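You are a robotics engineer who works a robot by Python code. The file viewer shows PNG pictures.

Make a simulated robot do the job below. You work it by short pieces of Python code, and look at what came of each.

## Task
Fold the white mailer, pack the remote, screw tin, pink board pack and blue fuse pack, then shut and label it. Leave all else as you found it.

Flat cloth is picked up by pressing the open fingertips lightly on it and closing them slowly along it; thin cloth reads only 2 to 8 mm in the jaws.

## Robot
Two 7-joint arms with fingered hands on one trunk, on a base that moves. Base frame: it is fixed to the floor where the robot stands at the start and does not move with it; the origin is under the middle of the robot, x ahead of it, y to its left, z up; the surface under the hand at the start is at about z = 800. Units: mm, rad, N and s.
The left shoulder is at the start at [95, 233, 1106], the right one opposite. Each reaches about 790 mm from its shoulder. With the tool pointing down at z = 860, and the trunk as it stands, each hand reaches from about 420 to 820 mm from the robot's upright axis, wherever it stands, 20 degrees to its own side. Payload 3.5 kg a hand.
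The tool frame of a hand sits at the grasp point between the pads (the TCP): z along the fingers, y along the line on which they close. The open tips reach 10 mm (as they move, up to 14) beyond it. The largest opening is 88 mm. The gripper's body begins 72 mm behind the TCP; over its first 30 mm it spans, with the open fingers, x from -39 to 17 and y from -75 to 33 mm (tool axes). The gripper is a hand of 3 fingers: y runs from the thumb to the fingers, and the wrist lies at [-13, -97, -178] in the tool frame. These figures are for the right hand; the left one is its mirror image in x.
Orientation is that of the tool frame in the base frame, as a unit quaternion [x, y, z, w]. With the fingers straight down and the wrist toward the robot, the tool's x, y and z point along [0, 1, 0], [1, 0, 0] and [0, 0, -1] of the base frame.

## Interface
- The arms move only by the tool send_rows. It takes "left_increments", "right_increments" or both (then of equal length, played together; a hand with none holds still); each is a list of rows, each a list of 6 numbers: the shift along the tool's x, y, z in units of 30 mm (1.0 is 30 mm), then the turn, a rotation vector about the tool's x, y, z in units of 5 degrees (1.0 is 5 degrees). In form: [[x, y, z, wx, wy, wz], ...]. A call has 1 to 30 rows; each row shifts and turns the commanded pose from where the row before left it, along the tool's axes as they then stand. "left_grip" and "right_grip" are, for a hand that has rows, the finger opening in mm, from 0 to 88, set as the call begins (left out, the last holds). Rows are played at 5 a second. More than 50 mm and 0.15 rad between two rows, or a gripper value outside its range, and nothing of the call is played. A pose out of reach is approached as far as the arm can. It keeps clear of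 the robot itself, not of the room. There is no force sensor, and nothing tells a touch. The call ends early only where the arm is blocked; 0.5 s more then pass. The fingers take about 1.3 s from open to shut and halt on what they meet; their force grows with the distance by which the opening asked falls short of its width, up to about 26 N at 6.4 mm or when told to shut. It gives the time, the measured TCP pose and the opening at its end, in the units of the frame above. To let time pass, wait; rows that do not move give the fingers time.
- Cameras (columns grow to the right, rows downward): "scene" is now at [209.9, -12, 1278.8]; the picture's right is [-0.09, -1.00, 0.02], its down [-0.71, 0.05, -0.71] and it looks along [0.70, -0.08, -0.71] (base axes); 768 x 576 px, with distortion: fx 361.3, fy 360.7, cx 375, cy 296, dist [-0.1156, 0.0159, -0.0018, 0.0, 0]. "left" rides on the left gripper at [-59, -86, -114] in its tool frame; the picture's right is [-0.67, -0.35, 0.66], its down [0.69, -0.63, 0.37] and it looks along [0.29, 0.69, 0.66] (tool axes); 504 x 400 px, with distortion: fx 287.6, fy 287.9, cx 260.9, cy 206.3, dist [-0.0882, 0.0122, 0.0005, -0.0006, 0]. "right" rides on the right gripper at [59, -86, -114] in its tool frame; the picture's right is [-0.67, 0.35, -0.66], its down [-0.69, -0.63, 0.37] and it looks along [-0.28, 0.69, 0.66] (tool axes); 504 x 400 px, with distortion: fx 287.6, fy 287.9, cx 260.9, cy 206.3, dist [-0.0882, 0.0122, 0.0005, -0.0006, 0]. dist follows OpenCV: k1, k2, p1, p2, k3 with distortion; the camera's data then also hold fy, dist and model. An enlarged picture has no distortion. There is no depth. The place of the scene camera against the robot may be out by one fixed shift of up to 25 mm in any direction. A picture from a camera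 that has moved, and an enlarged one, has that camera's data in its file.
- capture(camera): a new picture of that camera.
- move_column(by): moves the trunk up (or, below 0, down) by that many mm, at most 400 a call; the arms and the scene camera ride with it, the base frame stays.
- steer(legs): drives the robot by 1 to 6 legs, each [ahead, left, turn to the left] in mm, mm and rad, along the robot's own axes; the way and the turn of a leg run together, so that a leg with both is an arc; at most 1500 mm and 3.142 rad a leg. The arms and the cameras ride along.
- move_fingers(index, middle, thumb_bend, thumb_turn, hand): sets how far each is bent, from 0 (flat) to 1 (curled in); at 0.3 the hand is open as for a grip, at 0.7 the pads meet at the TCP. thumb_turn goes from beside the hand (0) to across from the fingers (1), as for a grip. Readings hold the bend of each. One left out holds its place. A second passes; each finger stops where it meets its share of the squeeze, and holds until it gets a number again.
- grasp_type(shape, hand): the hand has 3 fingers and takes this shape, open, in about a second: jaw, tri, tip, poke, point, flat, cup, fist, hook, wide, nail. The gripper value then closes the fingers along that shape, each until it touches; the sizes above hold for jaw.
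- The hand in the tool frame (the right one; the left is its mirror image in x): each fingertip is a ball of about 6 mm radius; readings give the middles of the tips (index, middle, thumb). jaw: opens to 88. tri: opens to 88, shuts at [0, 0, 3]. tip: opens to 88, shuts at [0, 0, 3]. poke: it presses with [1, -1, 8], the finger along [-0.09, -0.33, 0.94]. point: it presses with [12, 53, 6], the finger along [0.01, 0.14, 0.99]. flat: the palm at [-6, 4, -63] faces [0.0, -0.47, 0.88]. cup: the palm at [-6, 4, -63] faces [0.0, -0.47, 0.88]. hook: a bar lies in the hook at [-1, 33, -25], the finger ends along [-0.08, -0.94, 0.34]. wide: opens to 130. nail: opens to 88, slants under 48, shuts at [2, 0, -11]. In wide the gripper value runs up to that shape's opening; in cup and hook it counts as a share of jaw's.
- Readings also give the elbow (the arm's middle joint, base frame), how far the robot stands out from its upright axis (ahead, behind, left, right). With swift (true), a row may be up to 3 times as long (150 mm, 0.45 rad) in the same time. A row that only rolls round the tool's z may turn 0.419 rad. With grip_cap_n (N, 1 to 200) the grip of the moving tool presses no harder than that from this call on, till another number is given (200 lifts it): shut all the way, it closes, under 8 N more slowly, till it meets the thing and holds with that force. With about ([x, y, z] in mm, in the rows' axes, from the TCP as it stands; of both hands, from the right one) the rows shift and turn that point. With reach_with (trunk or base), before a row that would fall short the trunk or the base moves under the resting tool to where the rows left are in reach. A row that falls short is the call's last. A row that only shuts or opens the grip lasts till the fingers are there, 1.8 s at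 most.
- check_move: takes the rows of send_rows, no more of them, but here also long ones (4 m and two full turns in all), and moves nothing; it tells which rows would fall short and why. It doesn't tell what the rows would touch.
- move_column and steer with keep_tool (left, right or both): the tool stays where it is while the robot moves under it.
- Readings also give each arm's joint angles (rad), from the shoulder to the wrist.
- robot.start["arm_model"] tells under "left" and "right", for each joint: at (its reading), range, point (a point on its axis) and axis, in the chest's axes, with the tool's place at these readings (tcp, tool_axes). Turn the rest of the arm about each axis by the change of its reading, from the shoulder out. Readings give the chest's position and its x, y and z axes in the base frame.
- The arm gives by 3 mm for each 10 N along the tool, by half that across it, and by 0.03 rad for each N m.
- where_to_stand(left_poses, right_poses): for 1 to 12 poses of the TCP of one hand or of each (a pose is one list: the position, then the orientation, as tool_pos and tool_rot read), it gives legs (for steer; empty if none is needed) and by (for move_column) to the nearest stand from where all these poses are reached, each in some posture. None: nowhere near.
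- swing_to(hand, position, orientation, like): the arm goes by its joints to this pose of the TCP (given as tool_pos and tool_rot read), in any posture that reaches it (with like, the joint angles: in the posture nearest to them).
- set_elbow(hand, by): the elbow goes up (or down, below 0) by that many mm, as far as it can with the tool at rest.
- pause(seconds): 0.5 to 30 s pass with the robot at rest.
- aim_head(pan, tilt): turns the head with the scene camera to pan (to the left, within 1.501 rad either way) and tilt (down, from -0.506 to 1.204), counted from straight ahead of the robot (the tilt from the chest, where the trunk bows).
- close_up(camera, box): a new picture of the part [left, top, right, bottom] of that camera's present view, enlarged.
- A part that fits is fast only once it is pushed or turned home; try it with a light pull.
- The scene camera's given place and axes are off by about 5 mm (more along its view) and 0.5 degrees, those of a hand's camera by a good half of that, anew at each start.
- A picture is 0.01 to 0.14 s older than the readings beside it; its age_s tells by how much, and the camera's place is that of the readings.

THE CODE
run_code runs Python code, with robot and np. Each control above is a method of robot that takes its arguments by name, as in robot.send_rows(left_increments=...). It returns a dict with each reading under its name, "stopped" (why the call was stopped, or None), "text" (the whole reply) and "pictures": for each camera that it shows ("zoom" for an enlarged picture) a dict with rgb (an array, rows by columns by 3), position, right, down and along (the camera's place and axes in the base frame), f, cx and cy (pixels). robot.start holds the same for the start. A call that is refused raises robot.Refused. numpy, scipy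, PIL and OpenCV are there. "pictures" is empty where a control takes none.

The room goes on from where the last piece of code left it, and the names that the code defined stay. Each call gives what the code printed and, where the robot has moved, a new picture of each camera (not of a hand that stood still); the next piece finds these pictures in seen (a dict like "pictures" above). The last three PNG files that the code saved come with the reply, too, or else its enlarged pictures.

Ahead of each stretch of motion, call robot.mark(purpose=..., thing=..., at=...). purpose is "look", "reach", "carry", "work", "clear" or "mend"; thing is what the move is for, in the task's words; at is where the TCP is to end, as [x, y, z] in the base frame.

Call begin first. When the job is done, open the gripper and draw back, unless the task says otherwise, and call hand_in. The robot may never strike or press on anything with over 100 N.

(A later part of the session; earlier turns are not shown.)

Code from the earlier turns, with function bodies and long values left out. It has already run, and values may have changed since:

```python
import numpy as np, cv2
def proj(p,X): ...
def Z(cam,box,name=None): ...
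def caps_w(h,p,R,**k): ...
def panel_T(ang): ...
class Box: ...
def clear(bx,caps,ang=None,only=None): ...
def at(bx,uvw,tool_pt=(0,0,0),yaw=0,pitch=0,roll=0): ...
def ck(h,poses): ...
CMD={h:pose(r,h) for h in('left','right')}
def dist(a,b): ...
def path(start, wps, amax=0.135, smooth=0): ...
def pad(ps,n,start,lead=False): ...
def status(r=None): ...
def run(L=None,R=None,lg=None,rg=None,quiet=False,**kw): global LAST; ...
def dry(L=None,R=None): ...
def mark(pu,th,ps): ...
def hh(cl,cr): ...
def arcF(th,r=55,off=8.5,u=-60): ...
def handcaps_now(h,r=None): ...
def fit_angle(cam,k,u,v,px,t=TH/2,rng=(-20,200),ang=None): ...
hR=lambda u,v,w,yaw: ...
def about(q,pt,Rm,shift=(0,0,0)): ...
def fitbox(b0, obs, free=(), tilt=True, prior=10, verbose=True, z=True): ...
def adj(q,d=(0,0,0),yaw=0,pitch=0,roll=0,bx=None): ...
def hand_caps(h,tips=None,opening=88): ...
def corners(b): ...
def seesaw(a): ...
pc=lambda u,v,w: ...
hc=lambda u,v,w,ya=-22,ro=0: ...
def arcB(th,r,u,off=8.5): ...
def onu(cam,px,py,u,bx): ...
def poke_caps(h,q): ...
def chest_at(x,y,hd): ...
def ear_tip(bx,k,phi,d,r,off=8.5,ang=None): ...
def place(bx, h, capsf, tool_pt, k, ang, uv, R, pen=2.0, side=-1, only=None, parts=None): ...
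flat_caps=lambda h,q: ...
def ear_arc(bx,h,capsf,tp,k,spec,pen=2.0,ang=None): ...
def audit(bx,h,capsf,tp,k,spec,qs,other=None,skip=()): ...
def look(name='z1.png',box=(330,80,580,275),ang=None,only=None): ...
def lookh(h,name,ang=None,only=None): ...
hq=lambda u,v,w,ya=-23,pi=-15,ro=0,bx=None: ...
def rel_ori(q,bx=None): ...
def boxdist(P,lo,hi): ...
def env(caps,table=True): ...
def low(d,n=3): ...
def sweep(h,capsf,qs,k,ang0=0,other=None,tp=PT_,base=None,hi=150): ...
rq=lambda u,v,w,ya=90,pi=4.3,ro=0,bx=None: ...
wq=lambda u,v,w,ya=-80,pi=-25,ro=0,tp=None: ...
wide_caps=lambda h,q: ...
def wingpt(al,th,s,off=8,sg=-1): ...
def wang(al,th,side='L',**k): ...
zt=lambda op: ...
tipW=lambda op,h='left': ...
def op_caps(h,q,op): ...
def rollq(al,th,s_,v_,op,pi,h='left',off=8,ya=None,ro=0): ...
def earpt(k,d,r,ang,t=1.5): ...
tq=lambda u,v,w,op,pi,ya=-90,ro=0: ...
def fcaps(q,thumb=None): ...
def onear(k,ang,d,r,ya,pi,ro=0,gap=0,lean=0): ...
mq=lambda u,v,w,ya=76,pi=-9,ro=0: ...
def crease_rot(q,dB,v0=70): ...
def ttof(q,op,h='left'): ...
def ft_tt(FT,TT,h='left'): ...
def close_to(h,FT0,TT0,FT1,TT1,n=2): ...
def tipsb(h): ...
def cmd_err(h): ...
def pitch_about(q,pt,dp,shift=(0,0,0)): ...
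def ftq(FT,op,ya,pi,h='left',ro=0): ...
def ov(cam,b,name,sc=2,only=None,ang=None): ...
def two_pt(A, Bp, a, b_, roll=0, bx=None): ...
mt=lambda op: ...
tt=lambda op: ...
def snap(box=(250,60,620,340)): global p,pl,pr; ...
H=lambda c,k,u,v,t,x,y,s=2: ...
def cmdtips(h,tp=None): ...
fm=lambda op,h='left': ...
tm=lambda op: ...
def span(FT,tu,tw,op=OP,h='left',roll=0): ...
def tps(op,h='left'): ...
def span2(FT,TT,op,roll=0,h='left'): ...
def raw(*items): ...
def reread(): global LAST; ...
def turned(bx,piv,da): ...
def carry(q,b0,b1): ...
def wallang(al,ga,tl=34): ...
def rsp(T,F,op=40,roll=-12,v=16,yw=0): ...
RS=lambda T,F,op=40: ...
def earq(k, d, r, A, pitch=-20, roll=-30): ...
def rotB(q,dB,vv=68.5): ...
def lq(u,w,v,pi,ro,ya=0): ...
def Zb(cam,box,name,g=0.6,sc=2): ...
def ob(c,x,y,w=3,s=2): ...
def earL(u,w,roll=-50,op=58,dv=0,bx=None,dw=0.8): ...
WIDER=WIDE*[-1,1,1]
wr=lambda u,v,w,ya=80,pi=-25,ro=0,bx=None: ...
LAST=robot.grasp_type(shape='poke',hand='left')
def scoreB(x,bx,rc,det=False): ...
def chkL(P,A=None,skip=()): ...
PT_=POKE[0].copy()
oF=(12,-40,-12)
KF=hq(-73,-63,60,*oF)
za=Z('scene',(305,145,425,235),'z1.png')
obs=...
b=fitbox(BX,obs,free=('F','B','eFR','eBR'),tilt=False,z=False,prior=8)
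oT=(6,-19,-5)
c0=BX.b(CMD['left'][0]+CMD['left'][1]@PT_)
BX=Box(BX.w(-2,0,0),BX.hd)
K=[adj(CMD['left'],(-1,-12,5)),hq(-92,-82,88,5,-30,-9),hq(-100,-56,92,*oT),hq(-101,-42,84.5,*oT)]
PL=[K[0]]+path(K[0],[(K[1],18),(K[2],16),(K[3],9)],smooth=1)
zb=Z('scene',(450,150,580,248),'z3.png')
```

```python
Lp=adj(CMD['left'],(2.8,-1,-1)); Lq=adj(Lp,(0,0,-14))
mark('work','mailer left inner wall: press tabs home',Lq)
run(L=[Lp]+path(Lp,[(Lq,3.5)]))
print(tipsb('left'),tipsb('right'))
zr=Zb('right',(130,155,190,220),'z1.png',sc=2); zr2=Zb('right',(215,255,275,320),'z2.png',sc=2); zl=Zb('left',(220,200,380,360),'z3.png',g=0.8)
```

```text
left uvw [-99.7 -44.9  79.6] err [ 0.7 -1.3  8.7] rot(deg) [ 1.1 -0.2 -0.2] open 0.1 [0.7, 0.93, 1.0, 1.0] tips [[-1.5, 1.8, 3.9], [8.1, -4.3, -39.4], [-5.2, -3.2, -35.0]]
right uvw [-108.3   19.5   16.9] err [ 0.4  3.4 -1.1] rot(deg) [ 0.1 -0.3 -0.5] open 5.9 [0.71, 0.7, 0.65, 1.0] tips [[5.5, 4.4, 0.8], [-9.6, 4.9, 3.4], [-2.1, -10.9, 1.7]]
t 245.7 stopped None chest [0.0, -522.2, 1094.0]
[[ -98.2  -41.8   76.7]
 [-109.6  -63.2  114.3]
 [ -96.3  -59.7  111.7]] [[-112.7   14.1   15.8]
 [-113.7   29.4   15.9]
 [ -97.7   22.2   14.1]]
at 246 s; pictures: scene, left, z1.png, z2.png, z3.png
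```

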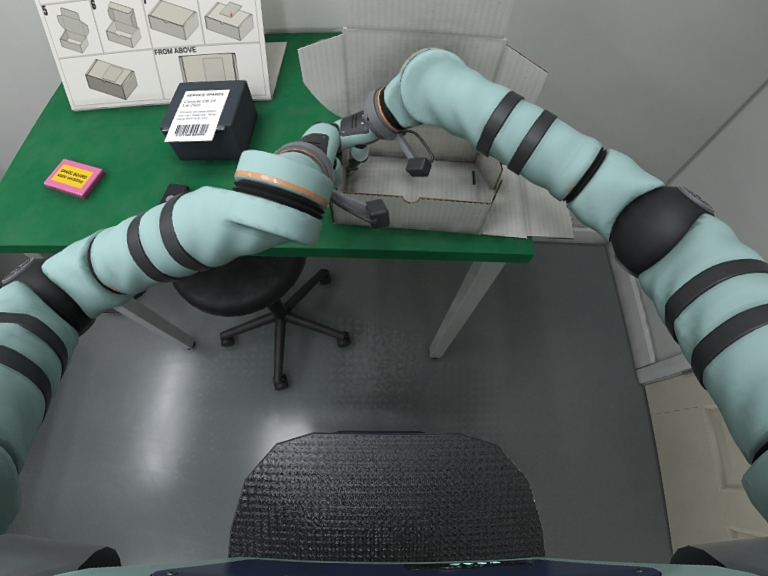

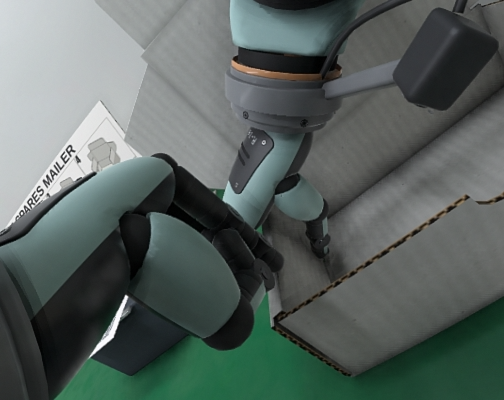

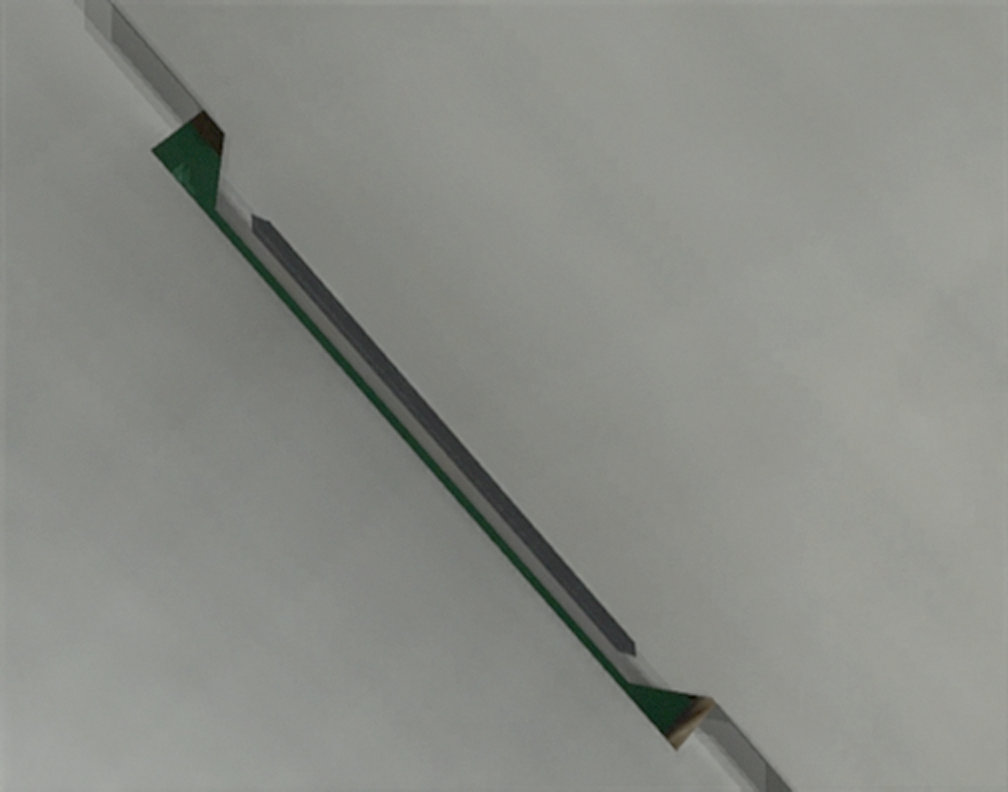

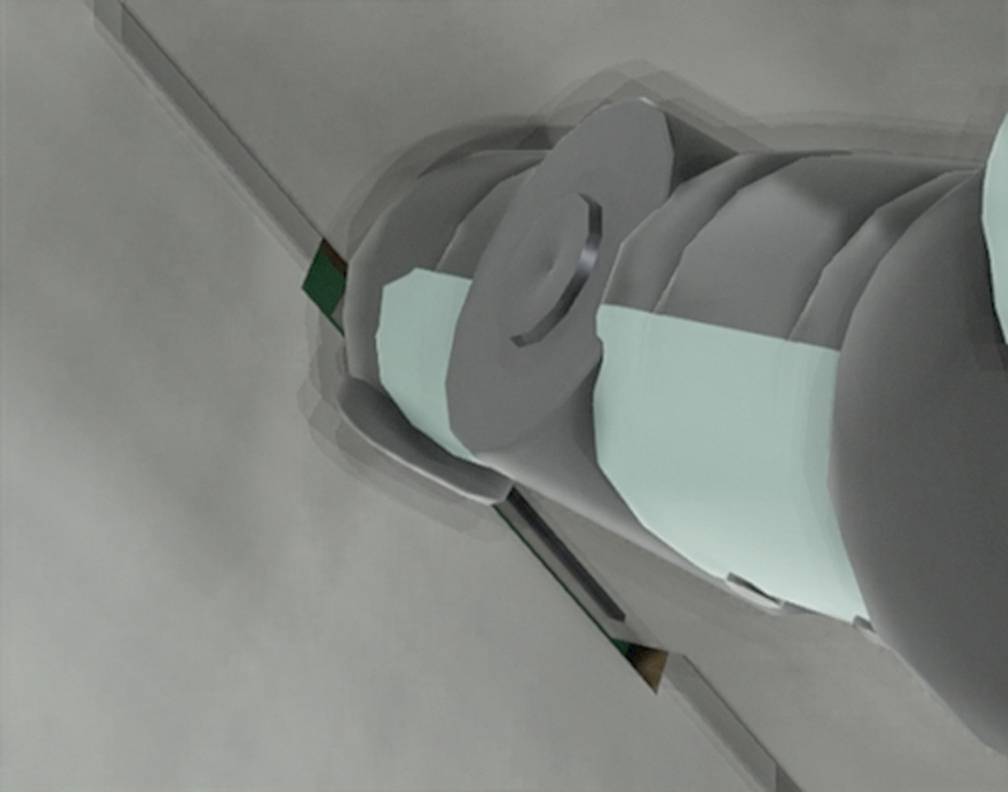

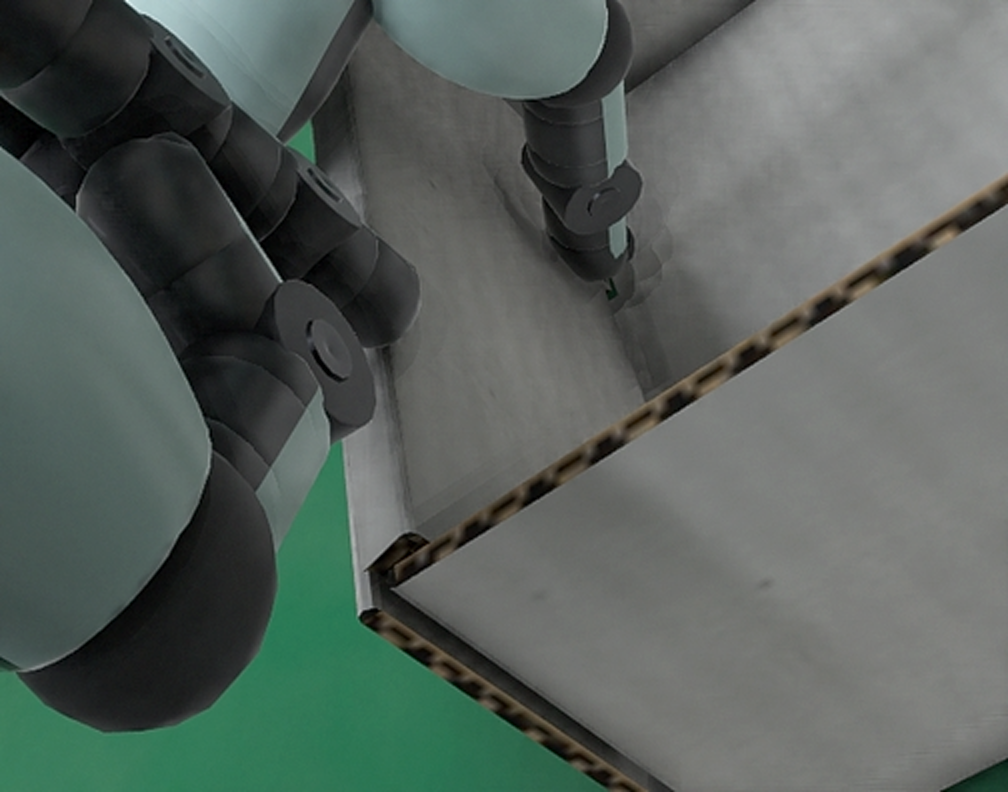

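```python
zl=Zb('left',(262,300,298,336),'z1.png',g=0.7); zr=Zb('right',(215,20,265,60),'z2.png',g=0.7)
for tl in (62,70,76,82,90):
    Ts=panel_T({**BX.ang,'oL':90,'tL':tl,'iL':180-tl}); f=lambda k,u,v,t:BX.w(Ts[k][0]@[u,v,t]+Ts[k][1])
    a=proj(zl,[f('tL',-177,-67,0),f('tL',-184,-67,0),f('oL',-177,-70.5,0),f('oL',-177,-60,0),f('oL',-170,-70.5,0)])*2; d=a[1]-a[0]; d2=a[3]-a[2]; d3=a[4]-a[2]
    print(tl,d,np.degrees(np.arctan2(-d[1],d[0])).round(1),np.degrees(np.arctan2(-d2[1],d2[0])).round(1),np.degrees(np.arctan2(-d3[1],d3[0])).round(1))
```

```text
62 [ 109.  -202.5] 61.7 95.2 -34.9
70 [ 148.4 -192.3] 52.3 95.2 -34.9
76 [ 176.  -182.1] 46.0 95.2 -34.9
82 [ 201.5 -169.8] 40.1 95.2 -34.9
90 [ 231.9 -150.6] 33.0 95.2 -34.9
at 246 s; pictures: z1.png, z2.png
```

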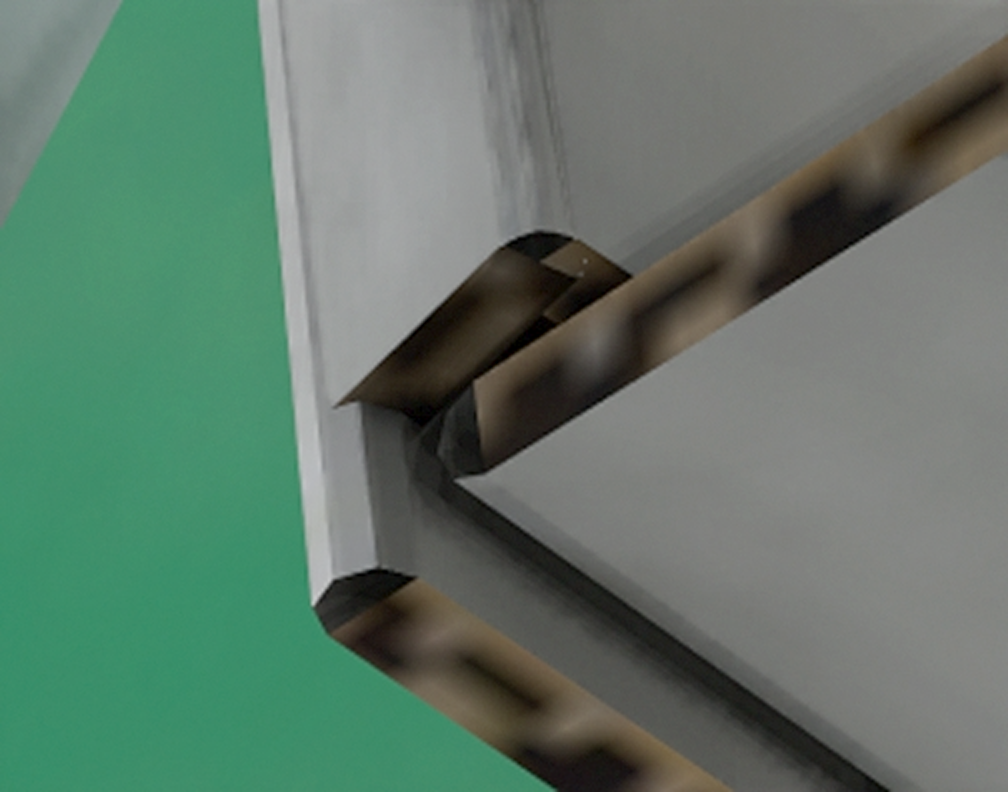

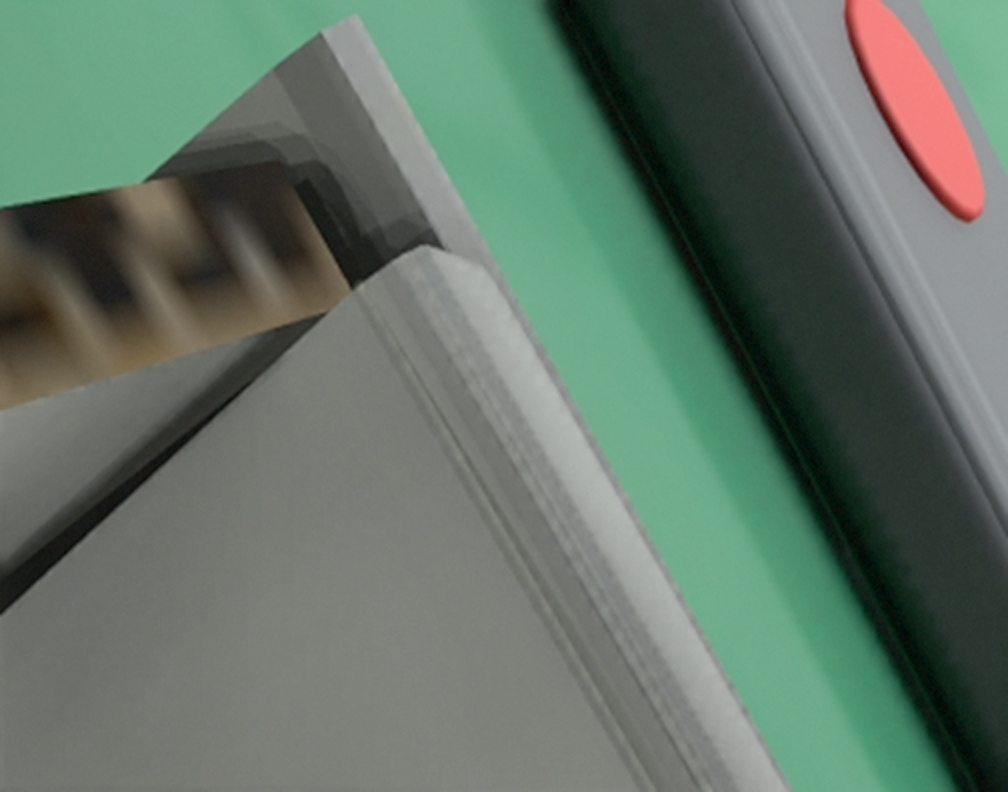

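```python
mark('work','mailer left inner wall: press tabs home',adj(CMD['right'],(0,0,-3)))
run(R=[adj(CMD['right'],(0,0,-1.5)),adj(CMD['right'],(0,0,-3))],grip_cap_n=10)
print(tipsb('left'),tipsb('right'))
zr=Zb('right',(130,155,190,220),'z1.png',sc=2); zl=Zb('left',(262,300,298,336),'z2.png',g=0.7); zb=Z('scene',(450,150,580,248),'z3.png')
```

```text
left uvw [-100.9  -43.    78.2] err [-0.4  0.6  7.3] rot(deg) [ 1.1 -0.2 -0.2] open 0.1 [0.7, 0.93, 1.0, 1.0] tips [[-2.1, 0.9, 2.8], [8.1, -4.3, -39.4], [-5.2, -3.2, -35.0]]
right uvw [-108.4   18.9   15.9] err [0.3 2.8 0.9] rot(deg) [ 0.1 -0.2 -0.5] open 6.7 [0.71, 0.7, 0.65, 1.0] tips [[5.5, 4.4, 0.8], [-12.4, 4.6, 3.5], [-1.8, -12.7, 1.7]]
t 246.9 stopped None chest [0.2, -522.3, 1093.8]
[[ -98.8  -41.    76.1]
 [-110.8  -61.4  112.9]
 [ -97.5  -57.8  110.3]] [[-112.8   13.4   14.8]
 [-113.5   31.5   15.3]
 [ -96.1   21.3   12.8]]
at 247 s; pictures: scene, z1.png, z2.png, z3.png
```

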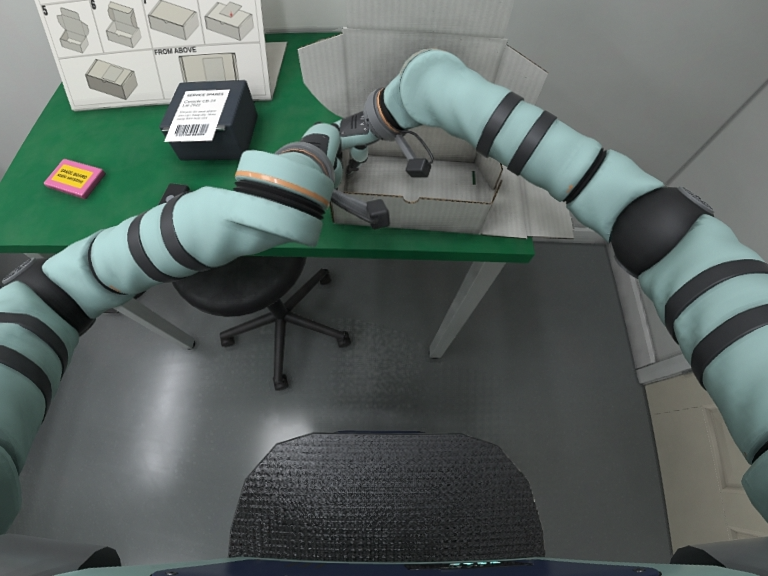

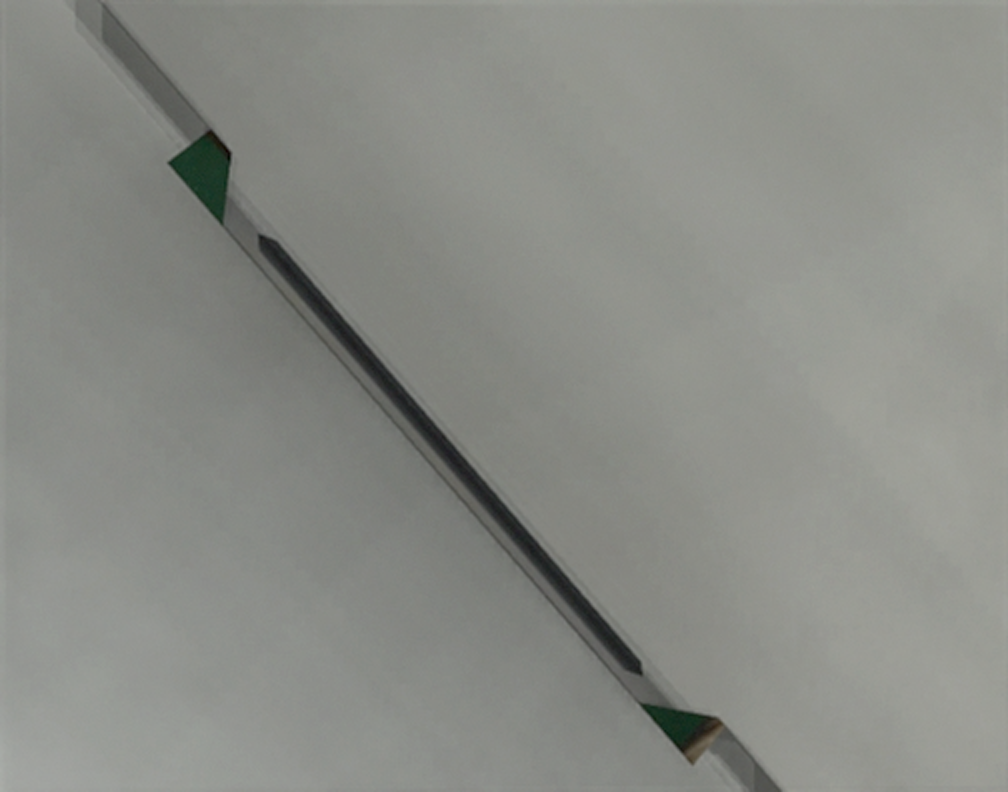

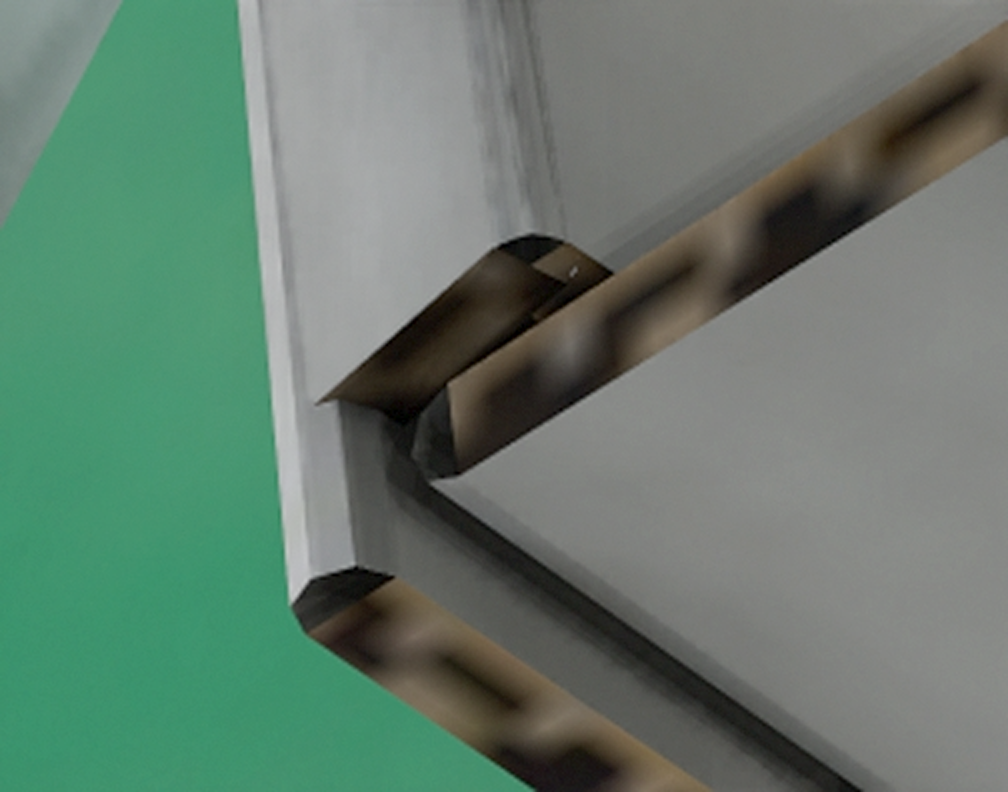

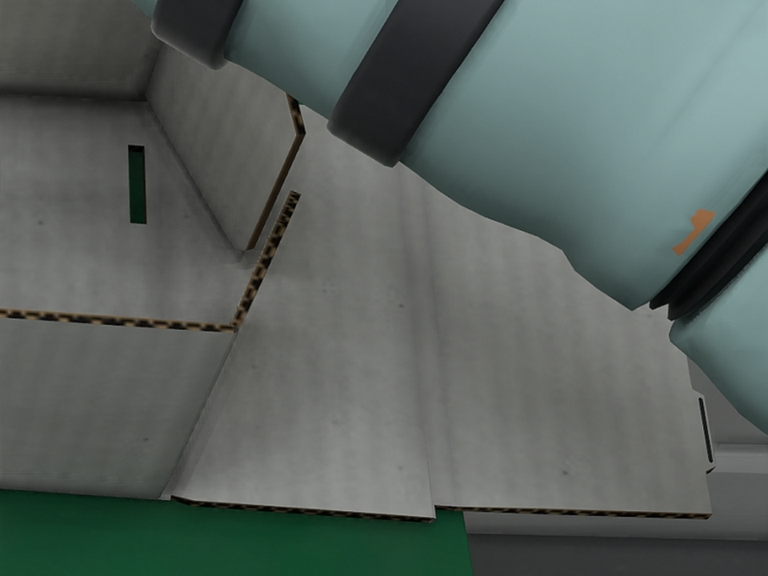

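```python
Lq=adj(CMD['left'],(-1,0,-5))
mark('work','mailer left inner wall: press tabs home',Lq)
run(L=path(CMD['left'],[(Lq,2.6)]))
print(tipsb('left'),tipsb('right'))
zr=Zb('right',(130,155,190,220),'z1.png',sc=2); zl=Zb('left',(262,300,298,336),'z2.png',g=0.7); zr2=Zb('right',(215,255,275,320),'z3.png',sc=2)
```

```text
left uvw [-98.8 -42.   76.8] err [ 2.7  1.6 10.9] rot(deg) [ 1.4 -0.3 -0.2] open 0.1 [0.7, 0.93, 1.0, 1.0] tips [[-2.1, 0.9, 2.8], [8.1, -4.3, -39.4], [-5.2, -3.2, -35.0]]
right uvw [-108.    19.1   15.9] err [0.6 3.  0.9] rot(deg) [ 0.3 -0.1 -0.5] open 6.0 [0.71, 0.7, 0.66, 1.0] tips [[4.2, 5.8, 1.4], [-10.0, 5.1, 3.2], [-0.1, -12.3, 3.5]]
t 247.8 stopped None chest [-0.5, -522.6, 1093.8]
[[ -96.7  -40.    74.7]
 [-108.8  -60.6  111.3]
 [ -95.4  -57.   108.8]] [[-113.9   15.    14.6]
 [-113.6   29.3   15.3]
 [ -96.3   20.2   10.8]]
at 248 s; pictures: scene, z1.png, z2.png, z3.png
```

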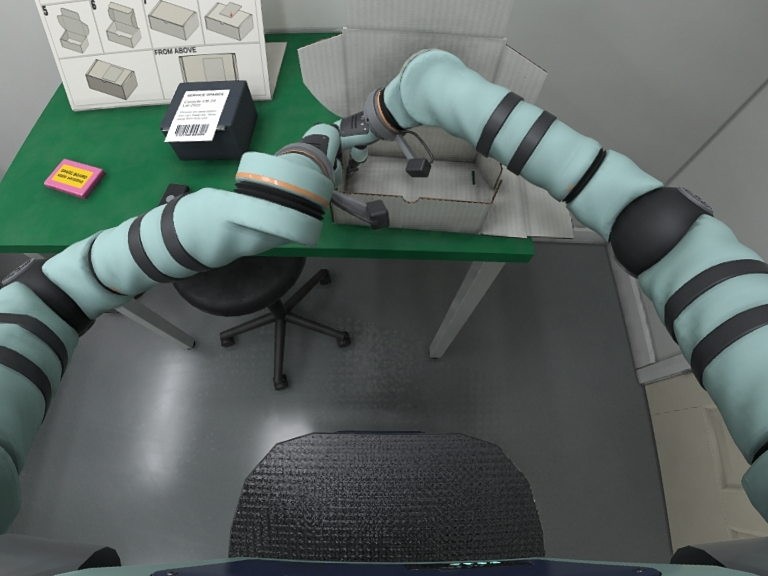

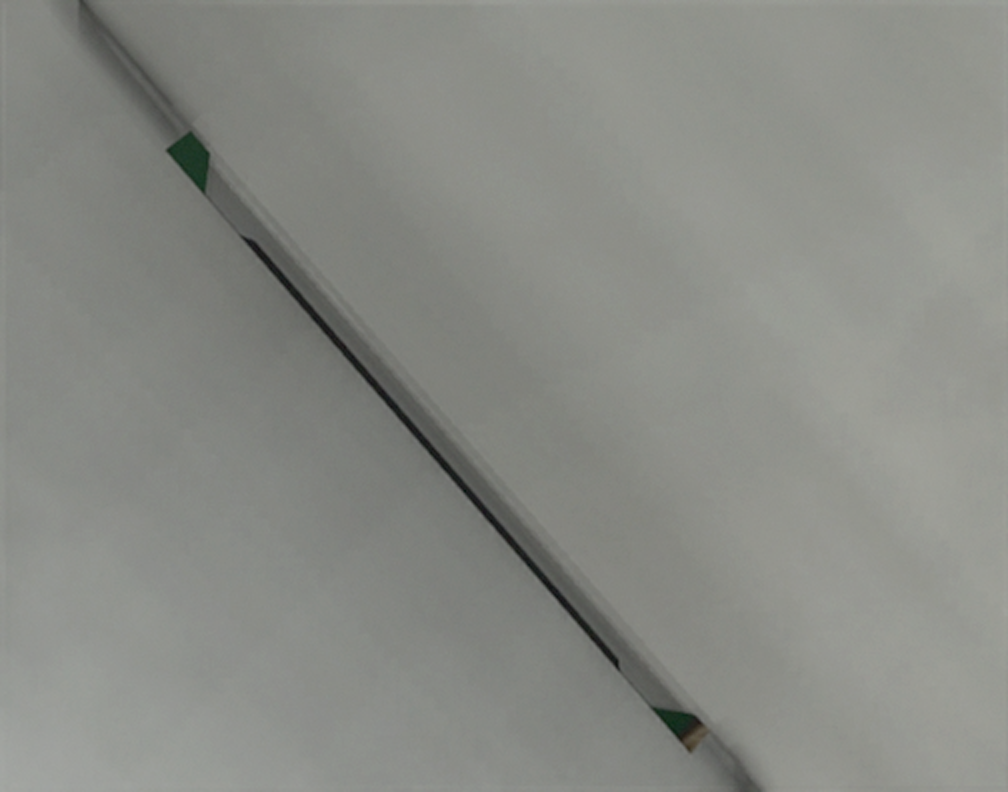

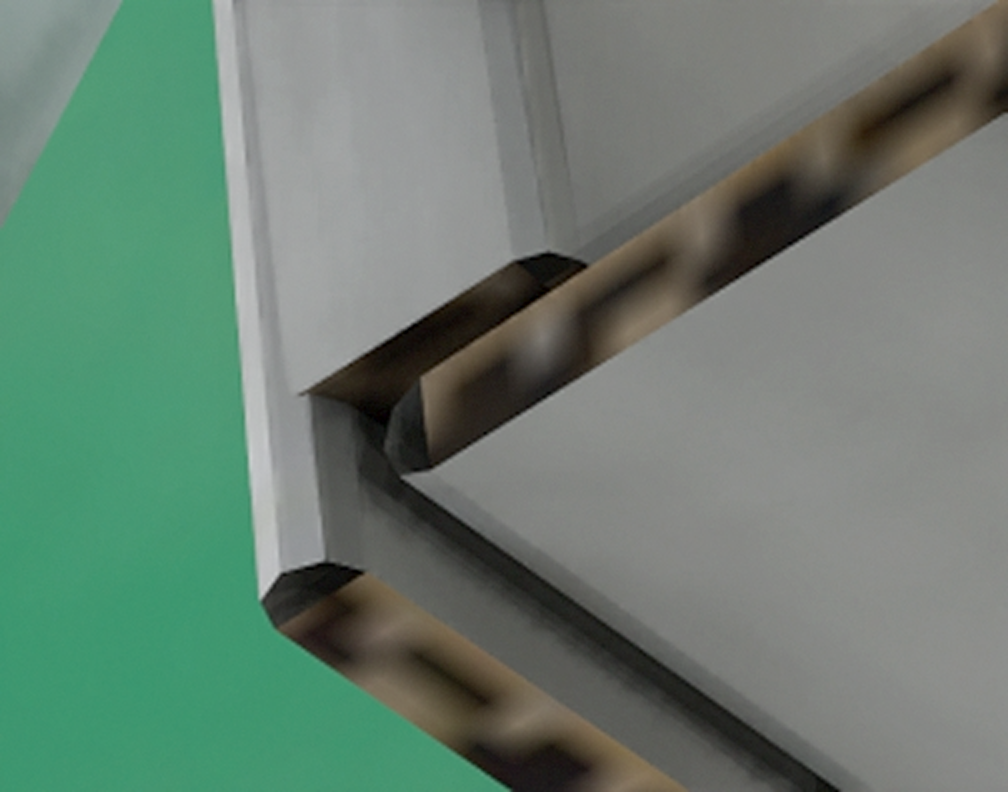

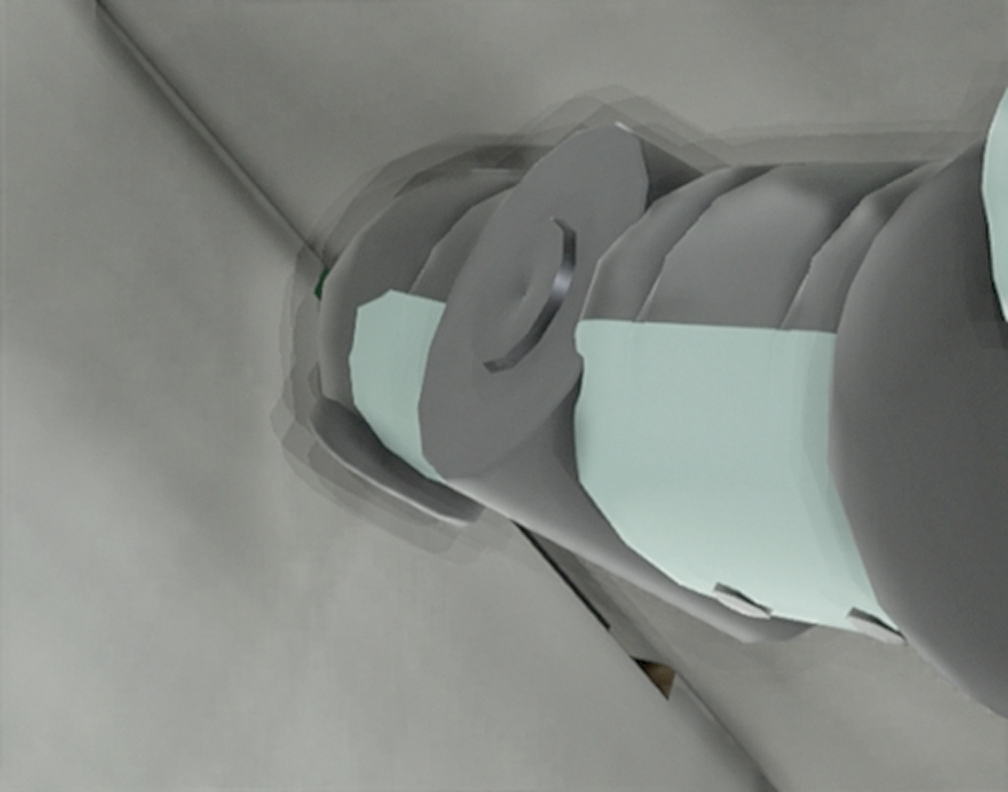

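```python
La=adj(CMD['left'],(1,0,26)); Ls=earL(-160,116,-36,dv=-80)
PL=path(CMD['left'],[(La,13),(Ls,22)],smooth=1)
mark('clear','mailer left inner wall',Ls)
run(L=PL,R=[adj(CMD['right'],(0.5,0,2))],rg=30,grip_cap_n=200)
print(tipsb('left'),tipsb('right'))
zr=Zb('right',(125,145,200,225),'z1.png',sc=2); zb=Z('scene',(450,150,580,248),'z2.png'); za=Z('scene',(310,135,430,225),'z3.png')
```

```text
left uvw [-159.   -79.4  121.2] err [-0.5  1.4 -0.5] rot(deg) [-0.1 -0.3  0.1] open 0.1 [0.71, 0.93, 1.0, 1.0] tips [[-2.1, 0.0, 3.6], [8.1, -4.3, -39.4], [-5.2, -3.2, -35.0]]
right uvw [-108.5   18.4   17.2] err [-0.3  2.4  0.2] rot(deg) [ 0.1 -0.3 -0.6] open 28.0 [0.57, 0.56, 0.58, 1.0] tips [[3.8, 21.1, 3.2], [-9.5, 21.7, 2.1], [-1.0, -22.2, 3.0]]
t 249.7 stopped None chest [2.9, -522.1, 1093.4]
[[-155.2  -79.5  119.5]
 [-189.2  -84.2  147.7]
 [-175.8  -84.8  152. ]] [[-129.8   14.6   16.2]
 [-130.3   27.5   19.7]
 [ -86.9   20.6   11.5]]
at 250 s; pictures: scene, right, left, z1.png, z2.png, z3.png
```

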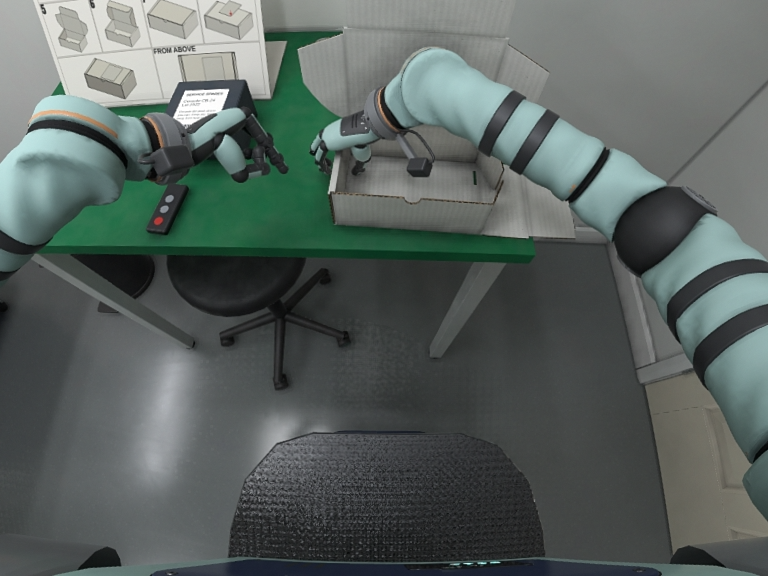

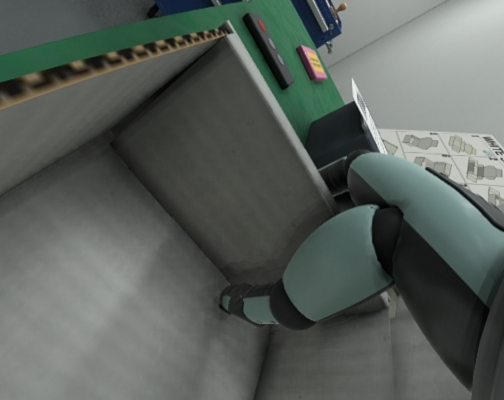

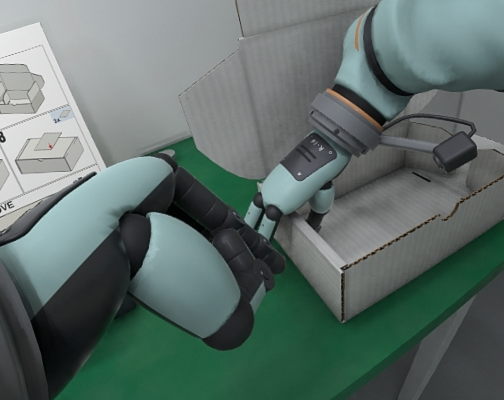

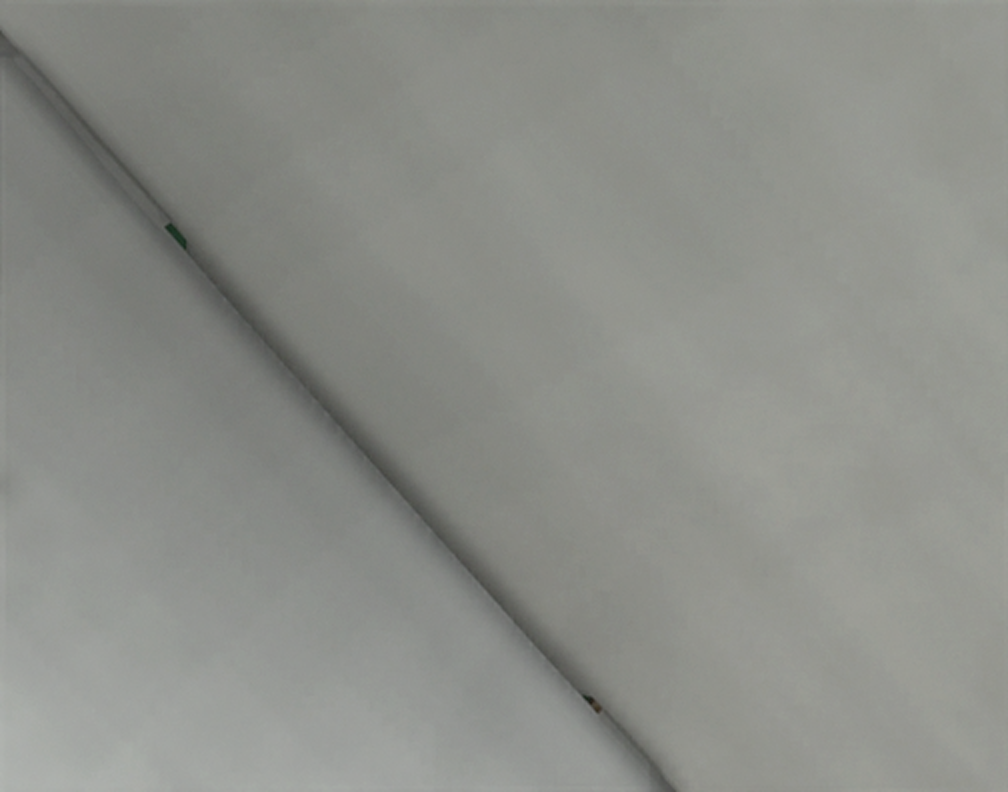

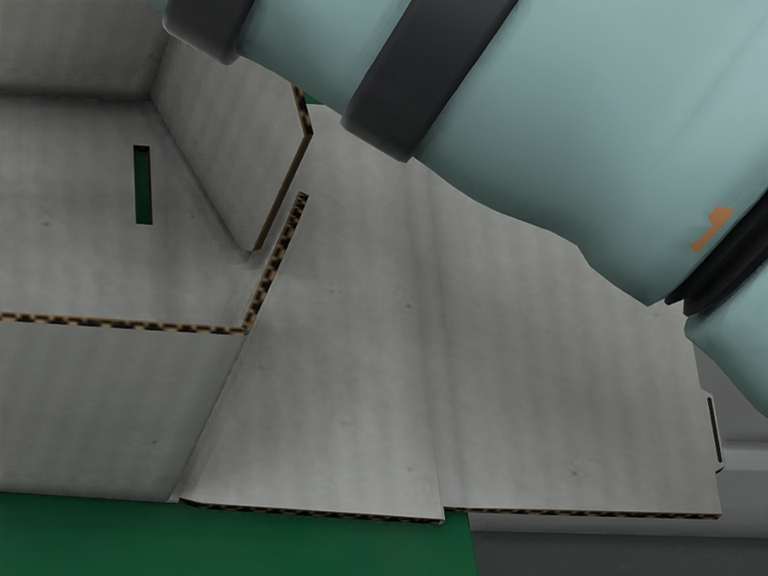

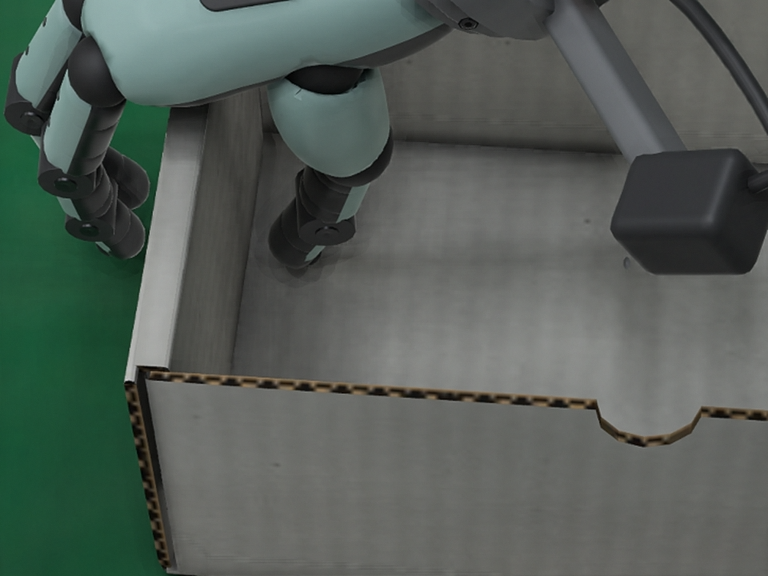

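```python
obs=[H(za,'F',-105,-138,1.5,147,375,1),H(za,'oL',-177,-70.5,1.5,130,384,1),H(za,'oL',-108,-70.5,0,166,572,1),
H(zb,'F',105,-138,1.5,244,331,1),H(zb,'base',102,51,3,141,145,1),H(zb,'base',102,22.3,3,145,224,1),H(zb,'oR',178.8,-70.3,1.5,444,521,1),H(zb,'iR',251.6,-63.3,1.5,720,516,1),H(zb,'eFR',170.3,-120.5,1.5,304,193,1),H(zb,'eBR',170.3,77,1.5,257,248,1),H(zb,'eBR',170.3,120.5,1.5,310,132,1),H(zb,'oR',108,-70.3,3,181,498,1)]
BX.ang.update(oL=90,tL=90,iL=90)
b=fitbox(BX,obs,free=('F','B','eFR','eBR'),tilt=False,z=False,prior=8)
BX=Box(b.w(-1,-3,0),b.hd); BX.ang=dict(b.ang); print(tipsb('left'),tipsb('right'),rel_ori(CMD['right']))
R0=CMD['right']
K=[adj(R0,(2,-3,70)),at(BX,(-40,0,104),(0,0,0),88,-14,-4),at(BX,(160,-5,105),(0,0,0),84,-22,0),wr(262,-4,70,82)]
PR=path(R0,[(K[0],24),(K[1],40),(K[2],46),(K[3],44)],smooth=1)
for q in PR:
    c=caps_w('right',*q,tips=tps(30,'right')); print(BX.b(q[0]),low(clear(BX,c),2))
print(ck('right',PR+[wr(268,-2,-19,82),wr(243,0,-19,82)]))
c=caps_w('right',*wr(243,0,-19,82),tips=WIDER); print(low(clear(BX,c),2),low(env(c),2))
```

```text
o [ 522.  -570.1  801. ] rel [1.8 0.7 0. ] hd -5.0 tilt [0. 0. 0.] {'oL': 90.0, 'tL': 90.0, 'iL': 90.0, 'F': 92.3, 'B': 88.9, 'eBR': 66.3, 'eFR': 67.9, 'lid': -3.0, 'dR': 22.0, 'oR': 0.0, 'eFL': 90.0, 'eBL': 90.0}
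res [2.3 2.4 0.4 0.6 0.4 0.3 0.5 1.3 1.6 0.3 0.2 0.8]
[[-156.6  -75.9  119.5]
 [-190.7  -80.3  147.7]
 [-177.3  -81.   152. ]] [[-130.4   18.    16.2]
 [-130.8   30.9   19.7]
 [ -87.5   23.6   11.5]] [ 91.8  -8.  -10. ]
[-108.2   18.3   39.3] [('iL', 4.9, 'thumbtip'), ('eBL', 8.9, 'thumbtip')]
[-107.5   17.4   61.6] [('iL', 5.5, 'thumbtip'), ('eBL', 9.5, 'thumbtip')]
[-99.5  14.8  81. ] [('oL', 7.5, 'idxtip'), ('tL', 7.9, 'idxtip')]
[-75.4   8.7  94.2] [('tL', 15.3, 'idxtip'), ('iL', 16.5, 'idxtip')]
[-39.7   2.2 101.5] [('tuck', 38.6, 'wrist'), ('lid', 40.4, 'wrist')]
[  1.   -0.9 104.1] [('dR', 37.5, 'wrist'), ('tuck', 42.0, 'wrist')]
[ 43.7  -2.1 104.4] [('dR', 30.2, 'wrist'), ('lid', 54.4, 'wrist')]
[ 86.5  -3.2 104.6] [('dR', 33.2, 'wrist'), ('eFR', 36.6, 'thumbtip')]
[128.8  -4.3 103.6] [('dR', 35.8, 'palm'), ('eFR', 38.8, 'thumbtip')]
[169.4  -5.9  97.1] [('dR', 36.4, 'mid'), ('eBR', 44.0, 'midtip')]
[207.5  -8.1  83. ] [('dR', 50.8, 'mid'), ('eBR', 59.5, 'midtip')]
[244.6 -10.5  65.9] [('iR', 47.2, 'thumbtip'), ('tR', 71.5, 'idxtip')]
[281.7 -12.9  48.8] [('iR', 44.8, 'idxtip'), ('tR', 85.2, 'idxtip')]
[318.8 -15.4  31.6] [('iR', 49.2, 'idxtip'), ('tR', 112.1, 'idxtip')]
every row is in reach
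[('iR', 0.2, 'idx'), ('tR', 54.2, 'idxtip')] [('table', 49.3, 'idxtip'), ('disp', 504.3, 'idxtip')]
at 250 s; pictures: scene
```

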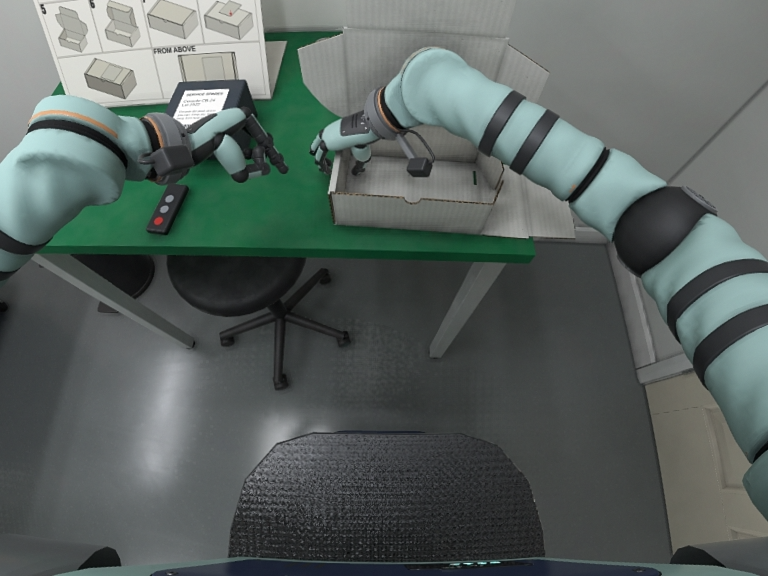

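```python
K=[adj(R0,(2,-3,70)),at(BX,(-40,0,102),(0,0,0),88,-14,-4),at(BX,(160,-5,98),(0,0,0),84,-22,0),wr(258,-4,50,82),wr(272,-2,-17,82)]
PR=path(R0,[(K[0],24),(K[1],40),(K[2],46),(K[3],44),(K[4],30)],smooth=1)
LE0=earL(124,98,-48)
PL=[CMD['left']]*6+path(CMD['left'],[(earL(-30,118,-42,dv=-30),36),(earL(90,108,-47,dv=-4),36),(LE0,20)],smooth=1)
n=max(len(PL),len(PR)); print(len(PL),len(PR))
print([hh(poke_caps('left',a),caps_w('right',*b_,tips=tps(30,'right')))[0] for a,b_ in zip(pad(PL,n,CMD['left']),pad(PR,n,CMD['right']))])
print(min(low(clear(BX,poke_caps('left',q)),1)[0][1] for q in PL),min(low(clear(BX,caps_w('right',*q,tips=tps(30,'right'))),1)[0][1] for q in PR[3:]),low(clear(BX,caps_w('left',*LE0,tips=tps(88))),2))
dry(L=PL,R=PR)
mark('reach','mailer right side wing and ears',PR[-1])
run(L=PL,R=PR)
if not LAST['stopped']:
    LAST=robot.grasp_type(shape='wide',hand='right'); LAST=robot.grasp_type(shape='jaw',hand='left'); status()
    print(tipsb('left'),tipsb('right')); snap((330,60,680,320))
```

```text
16 16
[68.5, 62.4, 64.3, 79.4, 108.0, 145.2, 153.8, 163.9, 173.9, 181.6, 188.0, 195.3, 201.7, 203.5, 203.0, 204.7]
37.4 16.7 [('dR', 4.1, 'idxtip'), ('lid', 18.0, 'mid')]
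16 rows; ['every row is in reach']
left uvw [123.8   1.4 101.1] err [-0.5  2.2 -2.8] rot(deg) [-0.1  0.2 -0.1] open 0.1 [0.71, 0.93, 1.0, 1.0] tips [[-2.1, 0.0, 3.6], [8.1, -4.3, -39.4], [-5.2, -3.2, -35.0]]
right uvw [329.3 -14.6 -54.7] err [ 0.5 -1.2  0.7] rot(deg) [-0.1 -0.1 -0.6] open 28.0 [0.57, 0.56, 0.58, 1.0] tips [[3.8, 21.1, 3.2], [-9.5, 21.7, 2.1], [-1.0, -22.2, 3.0]]
t 254.1 stopped None chest [2.9, -524.2, 1093.9]
left uvw [124.1   1.5 101.1] err [-0.2  2.2 -2.8] rot(deg) [-0.1  0.2 -0.1] open 79.6 [0.32, 0.33, 0.34, 0.97] tips [[-4.3, 48.0, 3.4], [9.3, 45.5, 4.1], [0.2, -46.6, 1.6]]
right uvw [329.7 -14.3 -55.1] err [ 0.9 -0.9  0.3] rot(deg) [-0.1 -0.1 -0.6] open 130.1 [0.13, 0.15, 0.0, 1.0] tips [[4.4, 69.7, -11.5], [-9.9, 71.0, -11.0], [-0.3, -70.9, -13.1]]
t 255.9 stopped None chest [2.9, -524.3, 1093.9]
[[132.9  48.4 108.5]
 [124.2  47.9  97.7]
 [121.8 -44.5  93.6]] [[271.3  -9.9 -15.3]
 [272.    4.5 -15.3]
 [398.8 -24.4 -73. ]]
at 256 s; pictures: scene, right, left, z1.png, z2.png, z3.png
```

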